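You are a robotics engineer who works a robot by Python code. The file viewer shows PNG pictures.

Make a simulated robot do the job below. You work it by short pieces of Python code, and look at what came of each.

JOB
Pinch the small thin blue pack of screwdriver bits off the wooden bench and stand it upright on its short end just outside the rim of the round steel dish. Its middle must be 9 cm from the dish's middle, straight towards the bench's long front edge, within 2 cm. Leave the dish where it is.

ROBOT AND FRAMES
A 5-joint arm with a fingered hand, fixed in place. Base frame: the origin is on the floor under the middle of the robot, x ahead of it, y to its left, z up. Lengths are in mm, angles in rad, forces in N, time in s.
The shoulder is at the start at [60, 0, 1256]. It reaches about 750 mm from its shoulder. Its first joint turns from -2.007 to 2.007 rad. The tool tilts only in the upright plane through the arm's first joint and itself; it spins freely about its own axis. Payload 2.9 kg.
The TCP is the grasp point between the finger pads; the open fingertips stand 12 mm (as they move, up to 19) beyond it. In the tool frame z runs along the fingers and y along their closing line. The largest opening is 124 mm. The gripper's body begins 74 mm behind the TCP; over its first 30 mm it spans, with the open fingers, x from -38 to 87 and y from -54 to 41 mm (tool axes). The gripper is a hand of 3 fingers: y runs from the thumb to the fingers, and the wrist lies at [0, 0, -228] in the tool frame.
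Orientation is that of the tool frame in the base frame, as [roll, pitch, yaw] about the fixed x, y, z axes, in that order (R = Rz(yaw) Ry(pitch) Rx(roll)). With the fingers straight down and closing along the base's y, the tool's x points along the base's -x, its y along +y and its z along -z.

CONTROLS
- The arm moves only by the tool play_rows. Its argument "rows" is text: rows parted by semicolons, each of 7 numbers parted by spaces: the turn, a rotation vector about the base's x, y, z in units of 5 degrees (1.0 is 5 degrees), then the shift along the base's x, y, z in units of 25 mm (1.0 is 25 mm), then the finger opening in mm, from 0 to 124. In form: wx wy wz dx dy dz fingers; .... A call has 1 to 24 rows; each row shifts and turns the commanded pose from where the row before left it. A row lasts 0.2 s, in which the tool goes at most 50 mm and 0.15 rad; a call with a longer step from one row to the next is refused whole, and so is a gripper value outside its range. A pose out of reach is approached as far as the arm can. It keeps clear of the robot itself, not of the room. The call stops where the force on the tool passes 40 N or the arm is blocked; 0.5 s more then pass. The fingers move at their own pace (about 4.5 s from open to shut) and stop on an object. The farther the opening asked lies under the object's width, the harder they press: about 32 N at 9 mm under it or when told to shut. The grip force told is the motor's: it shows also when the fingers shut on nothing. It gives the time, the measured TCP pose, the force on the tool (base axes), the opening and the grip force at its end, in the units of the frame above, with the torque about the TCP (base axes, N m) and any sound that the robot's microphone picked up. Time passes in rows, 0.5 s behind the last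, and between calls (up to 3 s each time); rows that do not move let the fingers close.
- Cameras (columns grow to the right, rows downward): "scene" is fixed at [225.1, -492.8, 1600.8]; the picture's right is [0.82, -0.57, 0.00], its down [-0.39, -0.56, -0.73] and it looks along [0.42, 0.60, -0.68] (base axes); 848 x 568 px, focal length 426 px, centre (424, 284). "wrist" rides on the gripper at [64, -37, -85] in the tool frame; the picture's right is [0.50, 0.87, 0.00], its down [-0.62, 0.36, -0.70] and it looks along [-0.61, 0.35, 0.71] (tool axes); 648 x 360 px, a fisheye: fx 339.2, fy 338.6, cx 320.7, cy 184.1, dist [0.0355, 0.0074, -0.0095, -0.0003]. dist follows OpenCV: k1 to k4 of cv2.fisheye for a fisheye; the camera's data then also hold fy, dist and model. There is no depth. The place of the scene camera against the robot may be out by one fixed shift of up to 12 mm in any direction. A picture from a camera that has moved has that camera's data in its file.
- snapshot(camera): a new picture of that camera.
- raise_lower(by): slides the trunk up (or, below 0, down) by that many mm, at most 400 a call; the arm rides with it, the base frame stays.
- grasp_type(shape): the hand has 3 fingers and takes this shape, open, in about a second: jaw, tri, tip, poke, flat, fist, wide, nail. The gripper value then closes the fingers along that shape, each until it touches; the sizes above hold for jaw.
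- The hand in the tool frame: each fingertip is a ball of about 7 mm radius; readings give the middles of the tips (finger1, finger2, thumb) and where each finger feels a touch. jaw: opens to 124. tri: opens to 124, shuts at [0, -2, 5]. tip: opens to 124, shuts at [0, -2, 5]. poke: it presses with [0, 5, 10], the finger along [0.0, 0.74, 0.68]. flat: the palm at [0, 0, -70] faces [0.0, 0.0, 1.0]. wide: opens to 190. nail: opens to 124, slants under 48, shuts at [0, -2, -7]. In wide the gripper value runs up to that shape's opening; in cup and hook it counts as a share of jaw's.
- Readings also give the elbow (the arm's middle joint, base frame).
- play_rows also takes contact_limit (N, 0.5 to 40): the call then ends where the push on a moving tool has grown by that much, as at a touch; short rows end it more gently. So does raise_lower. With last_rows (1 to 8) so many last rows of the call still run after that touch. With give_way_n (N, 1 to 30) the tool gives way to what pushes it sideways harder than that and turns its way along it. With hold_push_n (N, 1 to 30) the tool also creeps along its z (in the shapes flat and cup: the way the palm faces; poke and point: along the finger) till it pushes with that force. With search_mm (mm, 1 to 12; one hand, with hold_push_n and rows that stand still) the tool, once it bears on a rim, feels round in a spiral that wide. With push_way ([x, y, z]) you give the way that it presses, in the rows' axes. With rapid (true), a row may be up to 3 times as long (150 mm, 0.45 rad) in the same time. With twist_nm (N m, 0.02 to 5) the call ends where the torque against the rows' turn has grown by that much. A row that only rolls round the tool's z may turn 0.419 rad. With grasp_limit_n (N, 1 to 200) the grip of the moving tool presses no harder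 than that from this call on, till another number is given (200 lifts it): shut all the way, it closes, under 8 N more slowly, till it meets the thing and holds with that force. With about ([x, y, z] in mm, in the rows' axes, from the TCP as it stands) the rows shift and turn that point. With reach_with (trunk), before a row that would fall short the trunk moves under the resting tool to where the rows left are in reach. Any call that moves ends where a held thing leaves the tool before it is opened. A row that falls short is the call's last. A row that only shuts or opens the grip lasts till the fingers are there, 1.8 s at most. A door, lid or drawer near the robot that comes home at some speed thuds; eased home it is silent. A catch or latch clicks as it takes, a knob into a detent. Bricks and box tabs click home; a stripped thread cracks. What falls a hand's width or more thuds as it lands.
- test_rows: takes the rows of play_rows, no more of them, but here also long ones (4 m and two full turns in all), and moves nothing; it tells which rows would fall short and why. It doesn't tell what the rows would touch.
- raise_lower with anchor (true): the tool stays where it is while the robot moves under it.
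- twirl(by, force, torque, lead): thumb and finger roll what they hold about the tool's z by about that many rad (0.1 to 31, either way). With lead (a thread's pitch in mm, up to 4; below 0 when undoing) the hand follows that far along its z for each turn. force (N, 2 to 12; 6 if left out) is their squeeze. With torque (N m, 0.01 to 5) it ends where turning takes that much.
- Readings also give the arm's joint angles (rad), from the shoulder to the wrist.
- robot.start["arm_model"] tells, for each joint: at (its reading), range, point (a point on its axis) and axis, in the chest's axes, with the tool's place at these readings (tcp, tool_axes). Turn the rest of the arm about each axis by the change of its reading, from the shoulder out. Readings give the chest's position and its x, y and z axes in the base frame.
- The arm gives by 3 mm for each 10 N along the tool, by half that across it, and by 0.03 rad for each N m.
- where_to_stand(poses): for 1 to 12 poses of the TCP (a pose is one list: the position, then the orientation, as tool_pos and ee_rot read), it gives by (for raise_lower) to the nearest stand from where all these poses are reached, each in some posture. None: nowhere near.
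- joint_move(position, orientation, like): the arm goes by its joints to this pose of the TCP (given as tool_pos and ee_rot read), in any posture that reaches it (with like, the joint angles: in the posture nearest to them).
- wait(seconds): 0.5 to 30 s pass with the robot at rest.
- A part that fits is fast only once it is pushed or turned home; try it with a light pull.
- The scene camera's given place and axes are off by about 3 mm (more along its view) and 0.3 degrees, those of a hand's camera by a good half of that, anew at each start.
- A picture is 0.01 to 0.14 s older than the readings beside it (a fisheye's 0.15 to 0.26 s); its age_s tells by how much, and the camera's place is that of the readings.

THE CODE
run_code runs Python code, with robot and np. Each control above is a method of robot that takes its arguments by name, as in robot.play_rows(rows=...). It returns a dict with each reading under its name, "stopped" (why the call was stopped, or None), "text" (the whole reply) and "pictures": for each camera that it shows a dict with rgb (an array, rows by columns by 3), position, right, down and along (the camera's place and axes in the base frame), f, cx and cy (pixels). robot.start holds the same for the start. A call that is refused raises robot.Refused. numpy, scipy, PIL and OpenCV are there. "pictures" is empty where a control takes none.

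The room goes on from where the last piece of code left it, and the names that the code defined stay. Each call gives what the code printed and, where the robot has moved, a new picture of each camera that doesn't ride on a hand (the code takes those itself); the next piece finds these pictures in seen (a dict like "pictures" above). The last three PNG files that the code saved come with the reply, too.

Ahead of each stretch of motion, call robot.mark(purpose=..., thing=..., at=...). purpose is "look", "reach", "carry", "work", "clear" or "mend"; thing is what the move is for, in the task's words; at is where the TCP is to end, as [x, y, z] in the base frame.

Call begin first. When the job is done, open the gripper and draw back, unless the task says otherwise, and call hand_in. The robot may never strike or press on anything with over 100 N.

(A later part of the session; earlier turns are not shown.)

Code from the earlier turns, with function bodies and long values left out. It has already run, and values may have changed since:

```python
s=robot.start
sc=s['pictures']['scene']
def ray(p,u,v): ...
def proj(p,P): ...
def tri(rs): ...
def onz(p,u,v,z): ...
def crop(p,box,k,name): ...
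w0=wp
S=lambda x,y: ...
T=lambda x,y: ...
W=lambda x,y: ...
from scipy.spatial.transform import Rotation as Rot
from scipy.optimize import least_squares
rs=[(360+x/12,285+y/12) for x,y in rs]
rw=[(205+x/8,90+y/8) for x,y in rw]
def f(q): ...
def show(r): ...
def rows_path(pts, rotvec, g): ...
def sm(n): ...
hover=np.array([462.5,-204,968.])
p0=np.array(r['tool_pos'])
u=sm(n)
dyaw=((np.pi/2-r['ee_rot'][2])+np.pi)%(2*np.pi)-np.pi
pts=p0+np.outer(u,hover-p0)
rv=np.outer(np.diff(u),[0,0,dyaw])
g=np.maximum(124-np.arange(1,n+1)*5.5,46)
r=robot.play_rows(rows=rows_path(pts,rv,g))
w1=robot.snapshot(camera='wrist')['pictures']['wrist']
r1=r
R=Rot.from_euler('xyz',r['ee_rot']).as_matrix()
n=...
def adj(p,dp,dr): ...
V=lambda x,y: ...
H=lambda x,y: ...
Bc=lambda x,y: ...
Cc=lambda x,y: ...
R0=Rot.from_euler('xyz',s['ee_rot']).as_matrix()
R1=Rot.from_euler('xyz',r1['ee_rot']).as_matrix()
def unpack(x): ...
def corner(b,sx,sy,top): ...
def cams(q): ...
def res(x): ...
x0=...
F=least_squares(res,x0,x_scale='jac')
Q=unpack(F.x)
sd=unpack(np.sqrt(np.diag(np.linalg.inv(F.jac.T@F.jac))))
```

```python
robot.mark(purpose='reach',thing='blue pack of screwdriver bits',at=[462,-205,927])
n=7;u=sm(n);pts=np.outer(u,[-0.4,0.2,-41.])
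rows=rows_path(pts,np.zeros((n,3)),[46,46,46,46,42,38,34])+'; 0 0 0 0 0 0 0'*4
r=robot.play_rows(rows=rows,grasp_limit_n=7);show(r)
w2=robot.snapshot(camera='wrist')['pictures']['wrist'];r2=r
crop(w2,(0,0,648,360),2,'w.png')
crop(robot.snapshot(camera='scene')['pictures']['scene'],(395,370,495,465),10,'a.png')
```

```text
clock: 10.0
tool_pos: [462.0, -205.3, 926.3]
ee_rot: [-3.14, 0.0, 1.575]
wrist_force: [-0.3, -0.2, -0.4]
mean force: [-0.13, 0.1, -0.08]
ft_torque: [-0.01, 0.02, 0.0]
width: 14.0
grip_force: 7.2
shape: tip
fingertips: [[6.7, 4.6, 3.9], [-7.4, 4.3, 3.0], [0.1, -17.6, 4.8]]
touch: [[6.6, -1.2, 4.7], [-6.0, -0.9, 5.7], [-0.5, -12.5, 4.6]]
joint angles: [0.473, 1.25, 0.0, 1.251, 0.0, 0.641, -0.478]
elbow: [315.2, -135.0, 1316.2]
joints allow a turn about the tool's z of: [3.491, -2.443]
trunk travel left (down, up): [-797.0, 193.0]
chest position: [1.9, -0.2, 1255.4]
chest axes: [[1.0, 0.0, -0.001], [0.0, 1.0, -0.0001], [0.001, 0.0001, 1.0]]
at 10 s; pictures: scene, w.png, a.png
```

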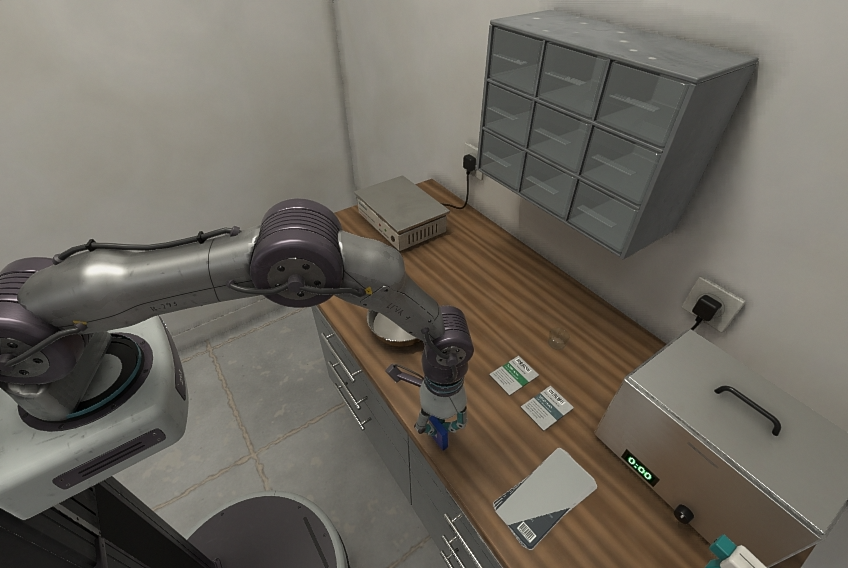

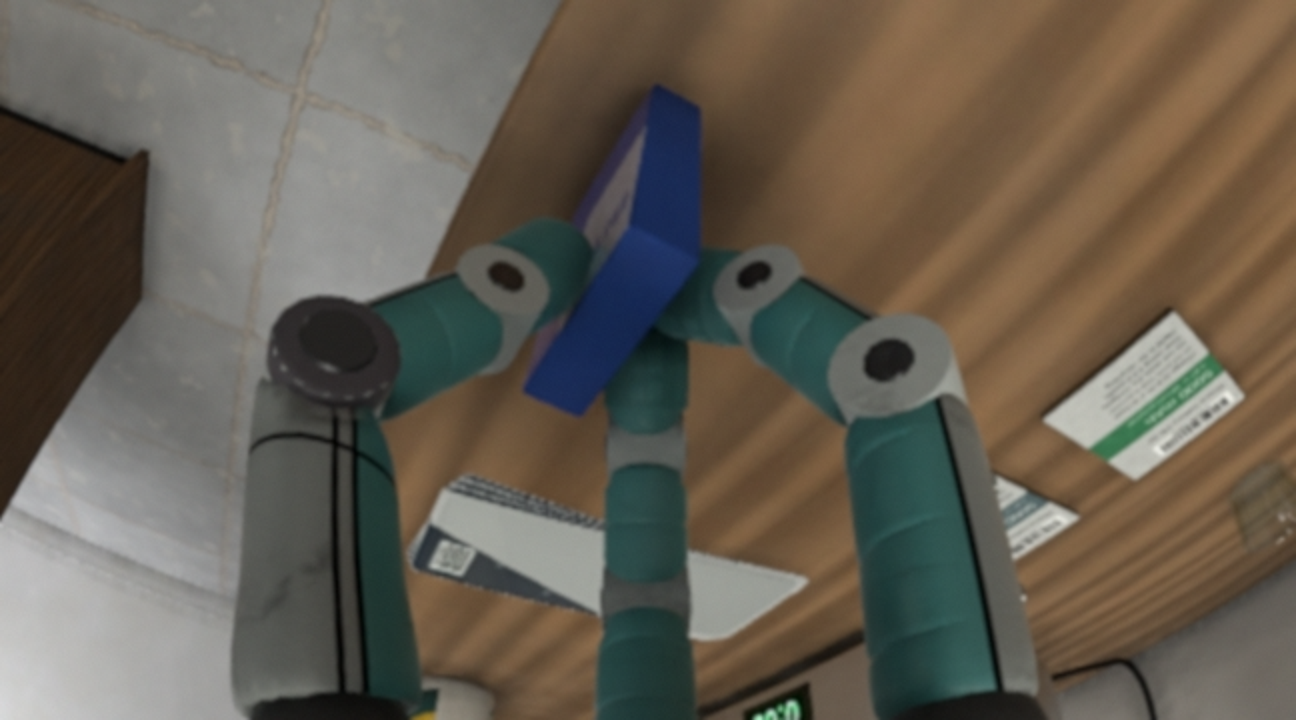

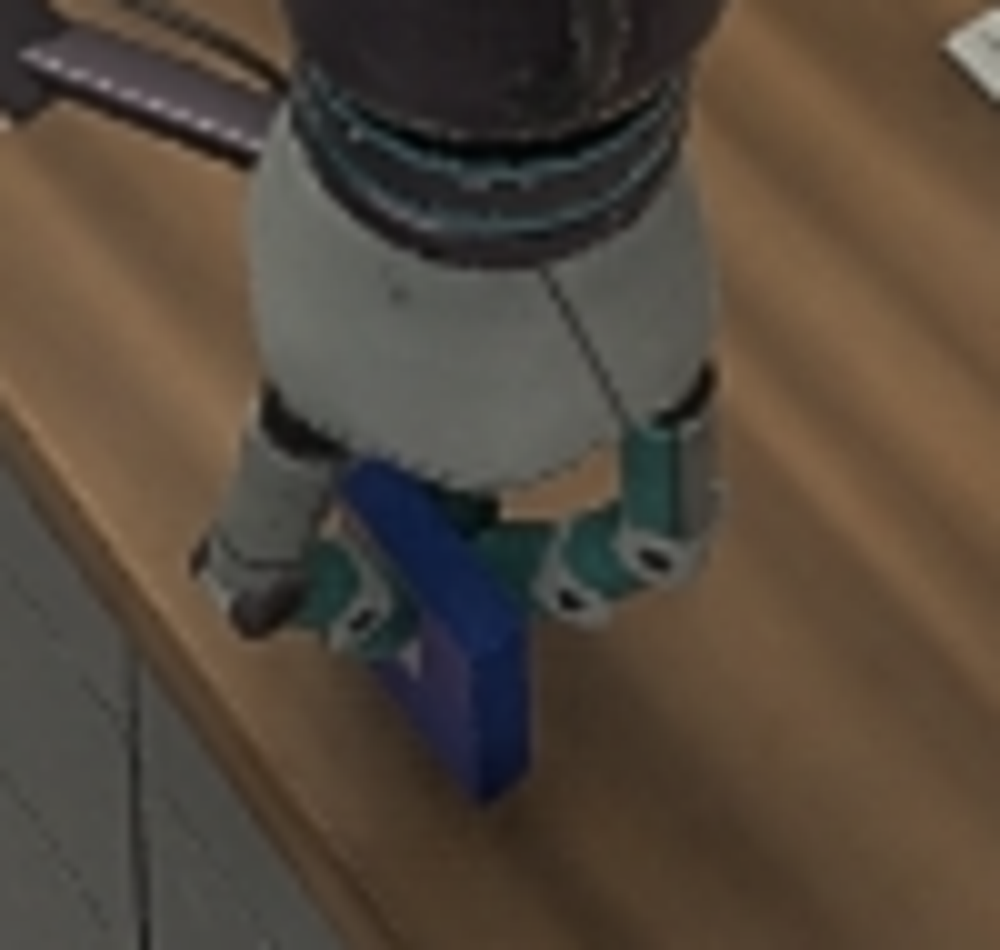

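```python
def wcam(w,r):
    R=Rot.from_euler('xyz',r['ee_rot']).as_matrix();return adj(w,R@Q['wp'],R@Q['wr'])
cs=cams(Q)[0]
dims=Q['box'][4:7]
KEY={'A':(-1,1,1),'B':(1,1,1),'C':(1,-1,1),'D':(-1,-1,1),'a':(-1,1,-1),'b':(1,1,-1),'c':(1,-1,-1),'d':(-1,-1,-1)}
def fitbox(obs,c0):
    def f(x):
        M=Rot.from_rotvec(x[3:]).as_matrix()
        return np.concatenate([proj(c,x[:3]+M@(np.array(KEY[k])*dims/2))-uv for c,k,uv in obs])
    F=least_squares(f,np.r_[c0,0,0,0],x_scale='jac');M=Rot.from_rotvec(F.x[3:]).as_matrix()
    print('centre',F.x[:3],'rot deg',np.degrees(F.x[3:]),'res',F.fun.round(1))
    for k in 'abcd':print(k,F.x[:3]+M@(np.array(KEY[k])*dims/2))
    return F.x
c2=wcam(w2,r2)
ow=[(c2,k,H(*uv)) for k,uv in dict(A=(633,227),B=(700,259),C=(581,417),D=(523,389),a=(656,84),b=(701,106)).items()]
os_=[(cs,k,Cc(*uv)) for k,uv in dict(A=(331,484),D=(472,660),C=(526,625),d=(483,806),c=(532,773)).items()]
fitbox(ow,[456,-205,903]);b2=fitbox(ow+os_,[456,-205,903])
print(w2['position'])
for a in [(130,565),(345,850),(525,1095)]: print('edge',onz(cs,*S(*a),872.8).round(1))
print(onz(cs,260+50/5,160+378/5,872.8))
for a in [(570,0),(440,262)]: print('wedge',onz(c2,*H(*a),872.8).round(1))
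```

```text
centre [ 455.15  -205.943  901.45 ] rot deg [ 0.829 -4.116  0.637] res [-0.4 -1.   0.2  1.  -0.1 -0.8  0.4  0.7  0.  -0.8 -0.2  0.9]
a [ 451.482 -185.974  871.106]
b [ 462.706 -185.854  871.915]
c [ 463.162 -225.012  871.364]
d [ 451.938 -225.131  870.555]
centre [ 455.015 -205.624  901.956] rot deg [ 0.779 -4.211  0.69 ] res [-0.4 -1.3  0.4  0.8 -0.1 -0.4  0.1  1.1  0.2 -1.1  0.1  0.7  0.5  0.2
  0.4  0.4  0.4 -0.1 -0.   0.8  0.1  0.3]
a [ 451.38  -185.686  871.588]
b [ 462.603 -185.556  872.415]
c [ 463.093 -224.713  871.9  ]
d [ 451.871 -224.843  871.073]
[ 424.3 -141.4 1012.7]
edge [421.6  -4.2 872.8]
edge [ 424.5 -157.7  872.8]
edge [ 425.2 -265.1  872.8]
[428.688 559.029 872.8  ]
wedge [ 426.9 -178.4  872.8]
wedge [ 427.2 -253.4  872.8]
at 10 s; pictures: none, as the robot has not moved
```

```python
robot.mark(purpose='carry',thing='blue pack of screwdriver bits',at=[464,59,926])
n=22;u=sm(n)[:,None]
P=np.array([[0,0,0],[0,0,55],[0,0,70],[2,264.5,70],[2,264.5,55],[2,264.5,14.]])
from math import comb
pts=sum(comb(5,i)*u**i*(1-u)**(5-i)*P[i] for i in range(6))
a=np.arctan2(59,403);ax=np.array([-np.sin(a),np.cos(a),0])
wgt=np.r_[np.zeros(4),np.diff(sm(14)),np.zeros(4)]
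rv=np.outer(wgt,ax*np.radians(4.0))
print(np.linalg.norm(np.diff(pts,axis=0),axis=1).max())
r=robot.play_rows(rows=rows_path(pts,rv,[0]*n));show(r)
w3=robot.snapshot(camera='wrist')['pictures']['wrist'];r3=r
crop(w3,(0,0,648,360),2,'w.png')
sc3=robot.snapshot(camera='scene')['pictures']['scene']
crop(sc3,(330,275,450,375),10,'a.png')
```

```text
33.33034289613569
clock: 14.9
tool_pos: [464.3, 59.8, 941.7]
ee_rot: [-3.074, 0.012, 1.573]
wrist_force: [0.8, -0.7, -0.4]
ft_torque: [0.02, 0.02, 0.01]
width: 14.0
grip_force: 7.7
shape: tip
fingertips: [[6.7, 4.6, 3.9], [-6.7, 3.5, 5.1], [0.1, -17.6, 4.8]]
touch: [[6.3, -1.3, 3.6], [-6.5, -1.1, 3.3], [-0.6, -13.4, 4.3]]
joint angles: [-0.145, 1.138, 0.0, 1.48, 0.0, 0.586, 0.143]
elbow: [337.2, 41.1, 1349.8]
joints allow a turn about the tool's z of: [2.793, -3.142]
trunk travel left (down, up): [-797.0, 193.0]
chest position: [0.9, 2.3, 1256.6]
chest axes: [[1.0, 0.0, -0.0011], [0.0, 1.0, -0.0014], [0.0011, 0.0014, 1.0]]
at 15 s; pictures: scene, w.png, a.png
```

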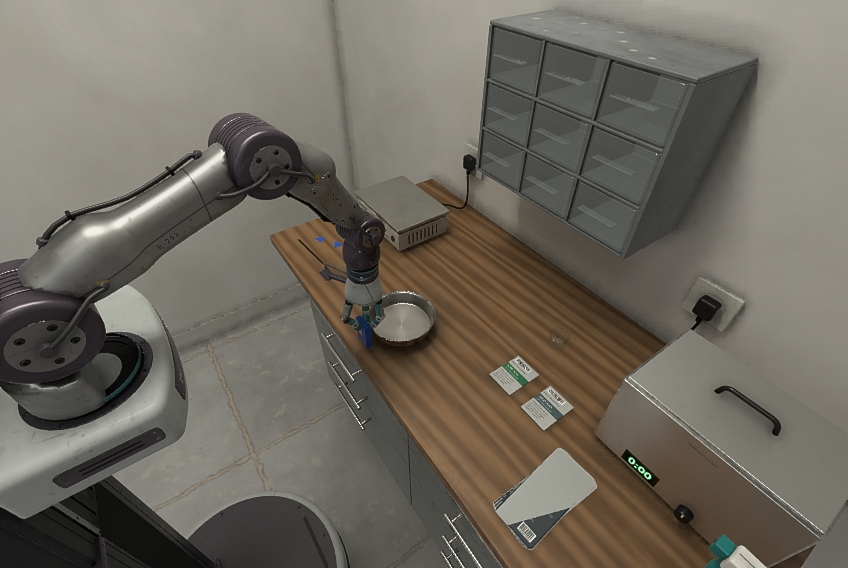

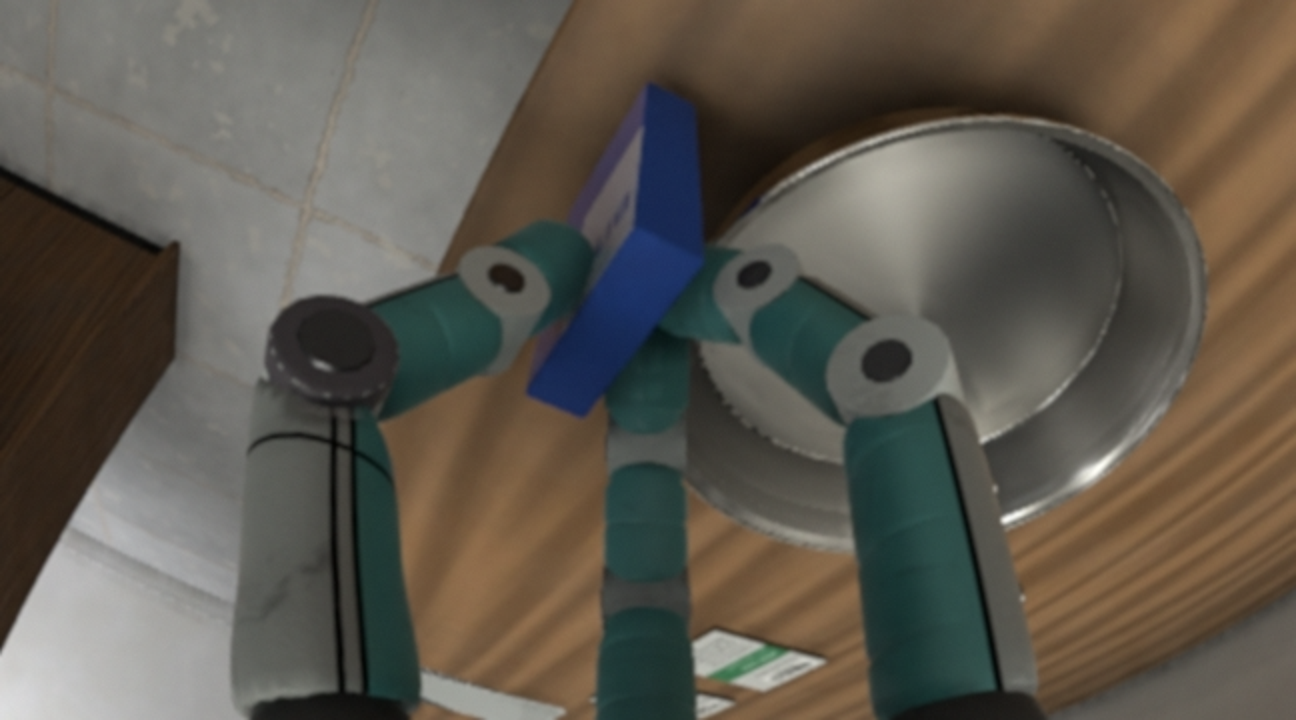

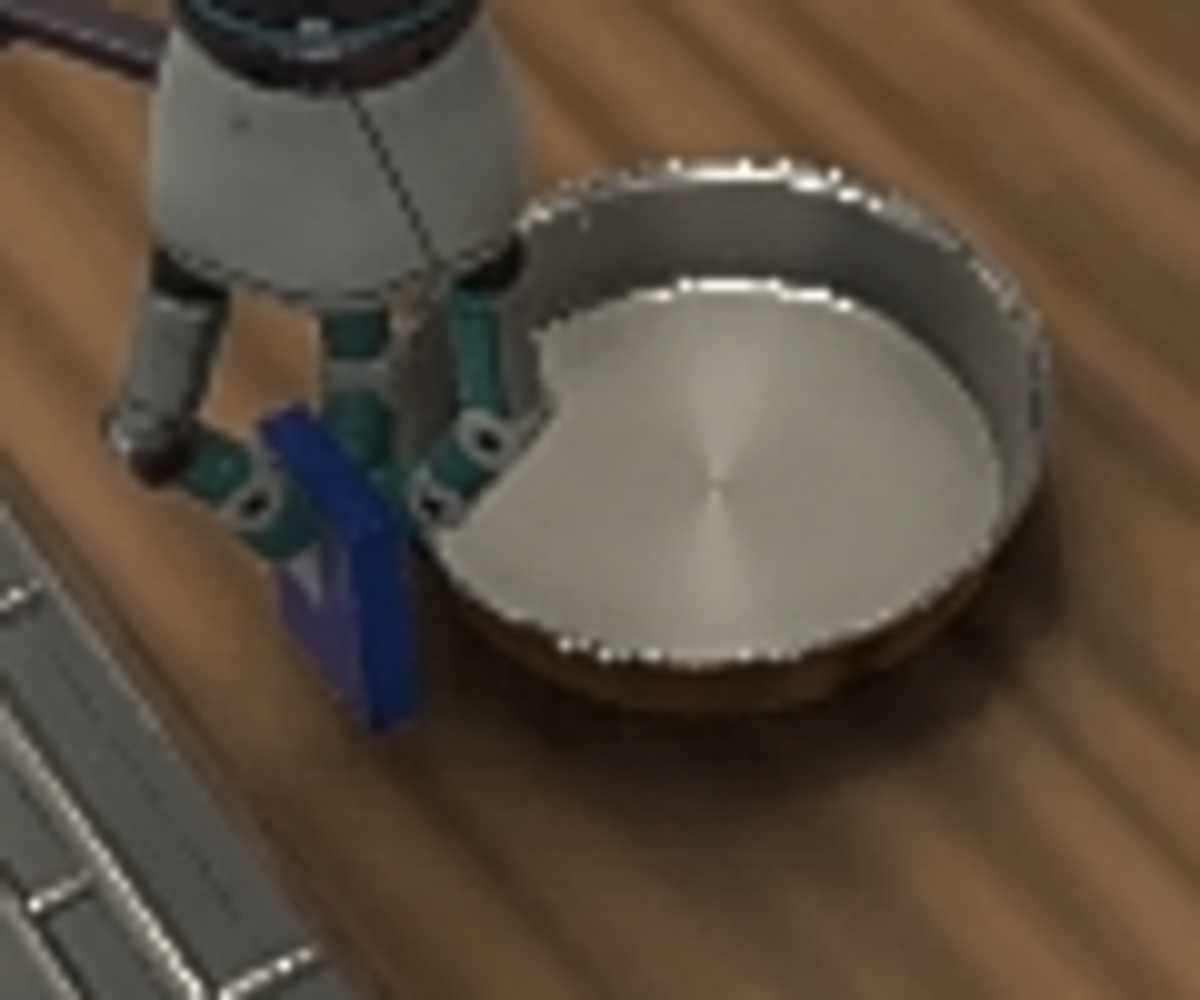

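```python
c3=wcam(w3,r3);Dd=lambda x,y:(330+x/10,275+y/10)
ow=[(c3,k,H(*uv)) for k,uv in dict(A=(637,227),B=(704,259),C=(585,418),D=(526,391),a=(648,82),b=(695,103)).items()]
os_=[(cs,k,Dd(*uv)) for k,uv in dict(A=(257,420),B=(300,402),D=(350,545),d=(373,735),c=(418,716)).items()]
fitbox(ow,[456,59,917]);b3=fitbox(ow+os_,[456,59,917])
r3w=[H(*p) for p in[(740,215),(800,168),(880,132),(990,114),(1090,132),(1170,185),(1207,280),(1190,370),(1130,455),(1020,524),(840,553),(760,535),(700,495)]]
c0=cams(Q)[1]
F2=least_squares(lambda q:[np.linalg.norm(onz(p,*uv,q[2])[:2]-q[:2])-q[3] for p,l in((cs,rs),(c0,rw),(c3,r3w)) for uv in l],[550,60,910,75]);print(F2.x,F2.fun.round(1))
print(tri([ray(cs,360+499/12,285+463/12),ray(c0,205+607/8,90+458/8),ray(c3,*H(915,312))]))
for a in [(575,0),(445,258)]: print('wedge',onz(c3,*H(*a),872.8).round(1))
```

```text
centre [455.225  58.208 914.381] rot deg [-0.228  1.424  0.742] res [-0.4 -0.6  0.2  0.6 -0.3 -0.9  0.4  1.   0.5 -0.9 -0.5  0.9]
a [448.594  77.591 884.159]
b [459.843  77.736 883.879]
c [460.352  38.575 884.029]
d [449.103  38.43  884.309]
centre [455.164  58.506 914.886] rot deg [-0.284  1.329  0.836] res [-0.4 -0.8  0.5  0.5 -0.2 -0.4  0.3  1.4  0.7 -1.1 -0.3  0.8 -0.6  1.3
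 -0.1  0.8 -0.3  0.5 -0.4  0.9 -0.3  0.4]
a [448.551  77.849 884.635]
b [459.801  78.012 884.373]
c [460.374  38.853 884.561]
d [449.124  38.689 884.823]
[549.569  59.164 909.231  75.137] [ 0.1 -1.4 -1.3  1.6  2.6  0.4 -1.  -0.6 -0.3 -0.8 -0.6 -0.3 -0.4 -0.3
 -0.1  0.4  0.5 -0.4  0.3  1.   0.5 -0.4 -0.4 -0.3 -0.3  0.1  0.4  1.3
  2.2  1.6  1.   0.8  1.2  0.9  0.4 -0.5 -0.8 -1.7 -1.9 -1.3 -1.9 -0.6
  0.4 -0.2]
(array([548.69 ,  59.801, 879.116]), [np.float64(2.1), np.float64(1.6), np.float64(2.9)])
wedge [426.3  82.2 872.8]
wedge [426.4   0.4 872.8]
at 15 s; pictures: none, as the robot has not moved
```

```python
robot.mark(purpose='carry',thing='blue pack of screwdriver bits',at=[466,60,927])
dz=np.array([2,3,3,2,1.5,1,.8,.8,.8,.8,.8,.8]);n=len(dz)
wgt=np.r_[.2,.3,.3,.2,np.zeros(n-4)]
pts=np.vstack([[0,0,0],np.cumsum(np.c_[wgt*2,wgt*.5,-dz],axis=0)])
r=robot.play_rows(rows=rows_path(pts,np.outer(wgt,ax*np.radians(-1.2)),[0]*n),contact_limit=2);show(r)
w4=robot.snapshot(camera='wrist')['pictures']['wrist'];r4=r
crop(w4,(0,0,648,360),2,'w.png')
sc4=robot.snapshot(camera='scene')['pictures']['scene']
crop(sc4,(330,275,450,375),10,'a.png')
```

```text
clock: 17.7
tool_pos: [466.5, 60.2, 926.5]
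ee_rot: [-3.088, 0.009, 1.573]
wrist_force: [0.1, -1.3, 1.9]
ft_torque: [-0.01, -0.01, 0.02]
width: 14.4
grip_force: 7.2
shape: tip
fingertips: [[6.7, 4.6, 3.9], [-6.7, 3.5, 5.1], [0.3, -16.2, 3.3]]
touch: [[5.9, -1.0, 5.1], [-6.1, -0.9, 3.8], [0.5, -12.9, 3.9]]
joint angles: [-0.145, 1.183, 0.0, 1.457, 0.0, 0.555, 0.141]
elbow: [341.4, 41.8, 1335.9]
joints allow a turn about the tool's z of: [2.793, -3.142]
trunk travel left (down, up): [-797.0, 193.0]
chest position: [0.6, 2.3, 1256.6]
chest axes: [[1.0, 0.0, -0.0009], [0.0, 1.0, -0.0014], [0.0009, 0.0014, 1.0]]
stopped in row 12: the force on the tool changed by as much as was asked; the commanded pose now lies on the row's line, as far along as the tool got
at 18 s; pictures: scene, w.png, a.png
```

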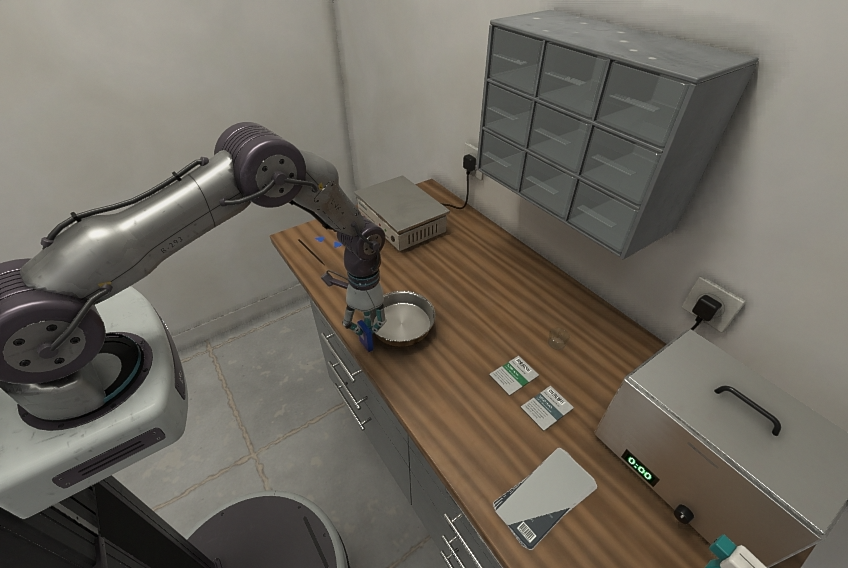

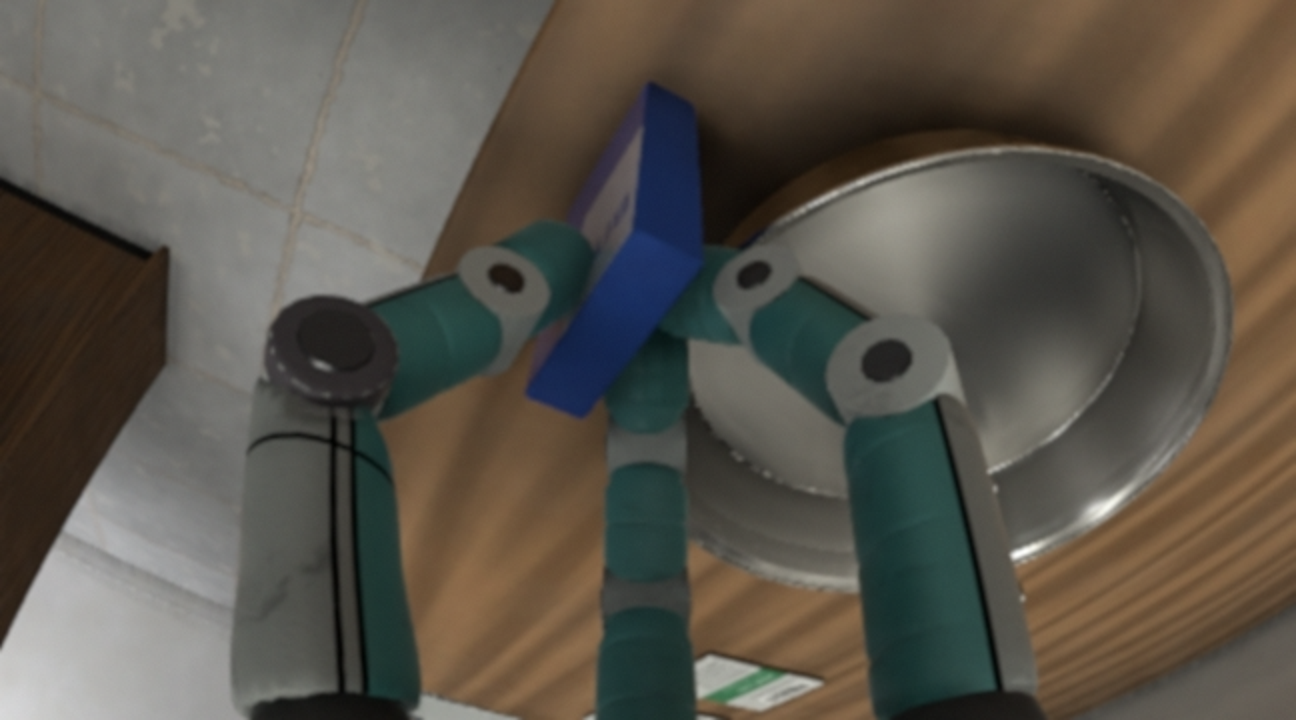

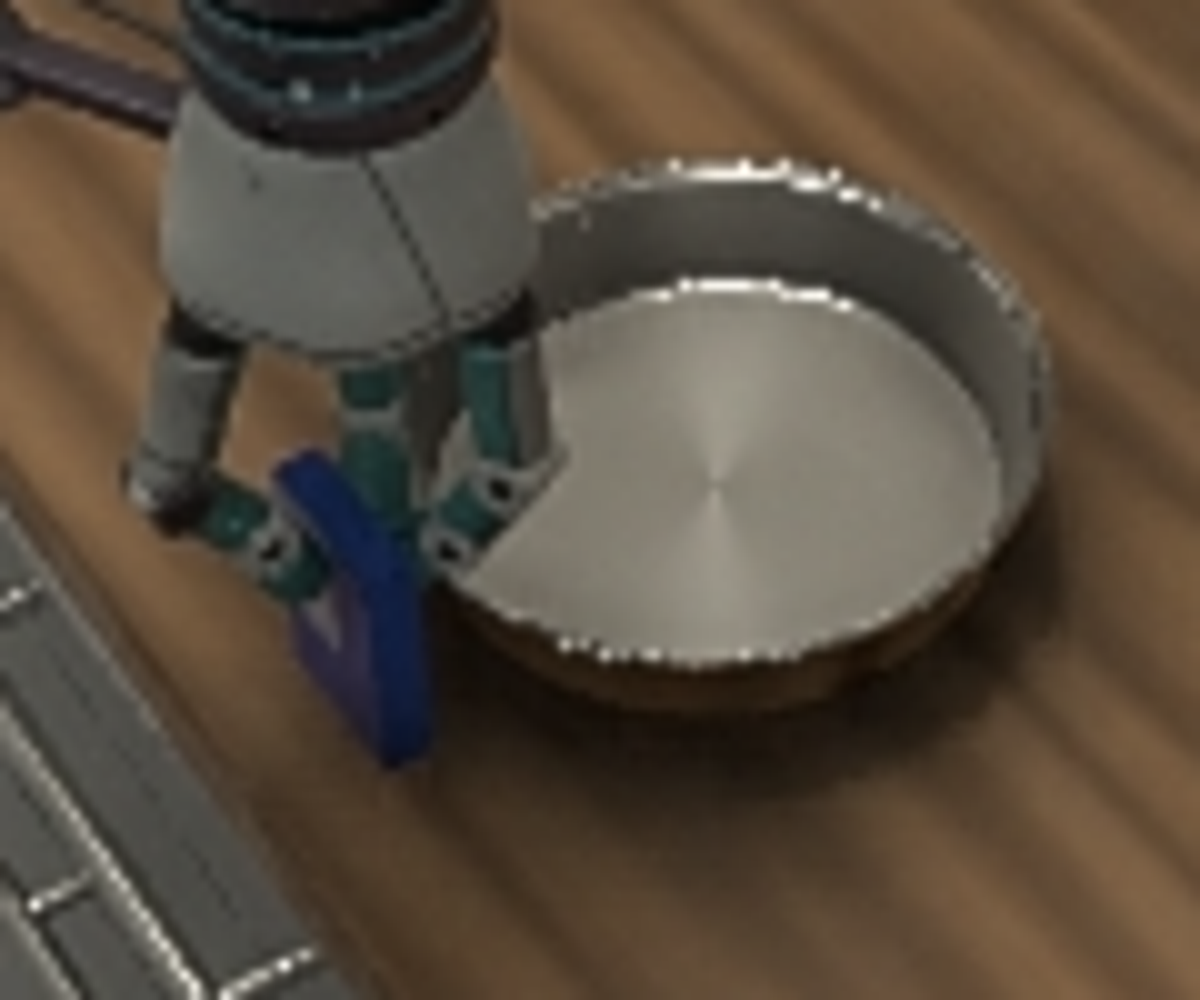

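```python
robot.mark(purpose='clear',thing='blue pack of screwdriver bits',at=[465,60,1046])
n=14;u=sm(n)
pts=np.c_[-1.5*np.minimum(np.arange(n+1)/2,1),np.zeros(n+1),120*u]
rows='0 0 0 0 0 0 32; '+rows_path(pts,np.zeros((n,3)),32+4.5*np.arange(1,n+1))
r=robot.play_rows(rows=rows);show(r)
w5=robot.snapshot(camera='wrist')['pictures']['wrist'];r5=r
crop(w5,(0,0,648,360),2,'w.png')
sc5=robot.snapshot(camera='scene')['pictures']['scene']
crop(sc5,(330,275,450,375),10,'a.png')
```

```text
clock: 22.4
tool_pos: [464.2, 58.9, 1046.7]
ee_rot: [-3.088, 0.009, 1.573]
wrist_force: [-0.3, 0.1, 0.2]
ft_torque: [0.04, -0.02, 0.01]
width: 94.1
grip_force: 0.1
shape: tip
fingertips: [[47.3, 27.3, 4.7], [-46.1, 26.8, 5.4], [-0.1, -53.4, 4.8]]
joint angles: [-0.141, 0.862, 0.0, 1.553, 0.0, 0.778, 0.14]
elbow: [301.9, 36.1, 1423.2]
joints allow a turn about the tool's z of: [2.793, -3.142]
trunk travel left (down, up): [-797.0, 193.0]
chest position: [0.7, 2.3, 1256.6]
chest axes: [[1.0, 0.0, -0.001], [0.0, 1.0, -0.0014], [0.001, 0.0014, 1.0]]
at 22 s; pictures: scene, w.png, a.png
```

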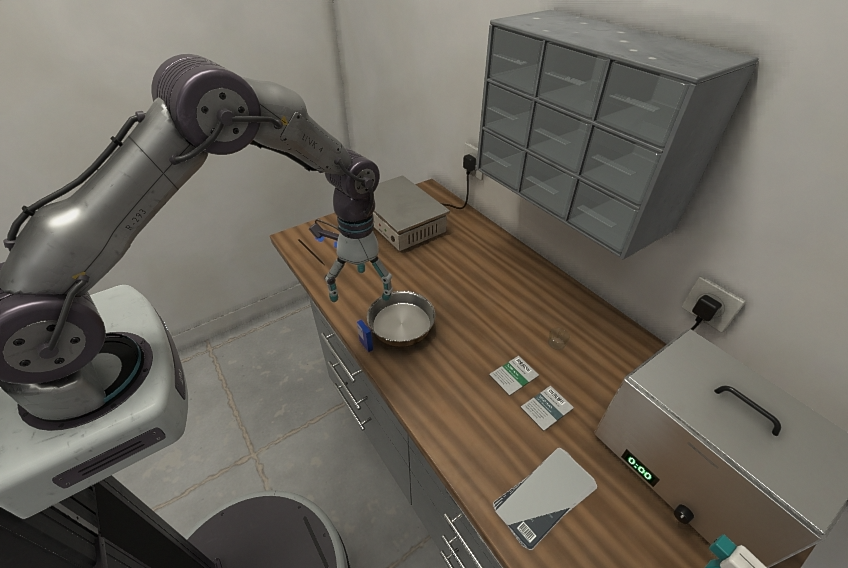

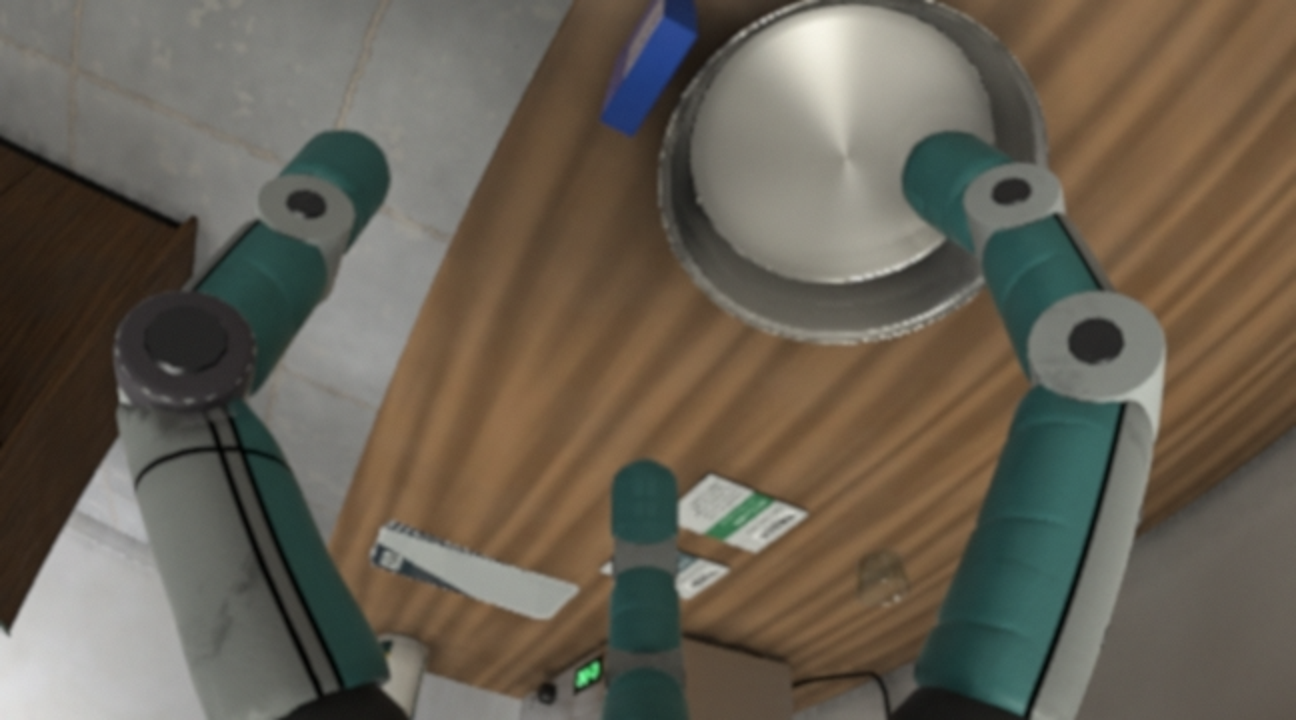

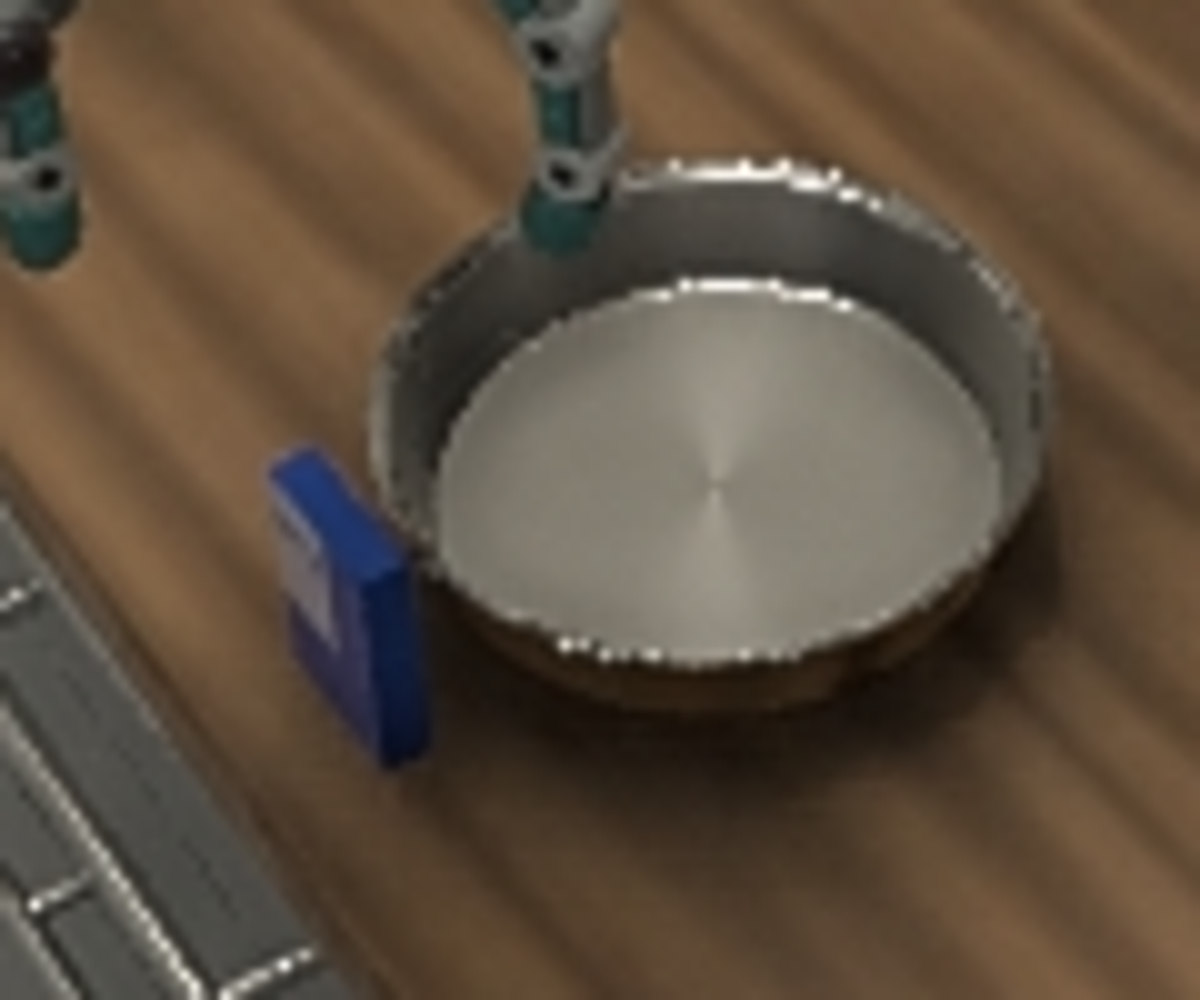

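```python
c5=wcam(w5,r5)
ow=[(c5,k,H(*uv)) for k,uv in dict(A=(666,17),B=(698,34),C=(632,137),D=(600,121)).items()]
os_=[(cs,k,Dd(*uv)) for k,uv in dict(A=(268,467),B=(315,447),C=(408,564),D=(362,585),d=(387,773),c=(432,752)).items()]
b5=fitbox(ow+os_,[456,59,903])
d=tri([ray(cs,*Dd(716,486)),ray(c5,*H(846,160))]);print(d,b5[:2]-d[0][:2],b5[:2]-F2.x[:2])
```

```text
centre [457.592  59.563 900.899] rot deg [-0.584 -0.497  0.279] res [-0.2 -0.5  0.3  0.7  0.1  0.4  0.4 -0.  -0.6  0.5 -0.5  0.2 -0.4  0.
 -0.7  0.4 -0.1  0.2 -0.1 -0.1]
a [452.134  78.808 870.357]
b [463.388  78.863 870.455]
c [463.577  39.702 870.855]
d [452.323  39.647 870.757]
(array([548.321,  58.794, 882.811]), [np.float64(0.5), np.float64(0.5)]) [-90.729   0.769] [-91.977   0.399]
at 22 s; pictures: none, as the robot has not moved
```

Request:
hand_in()

```text
Handed in.
```

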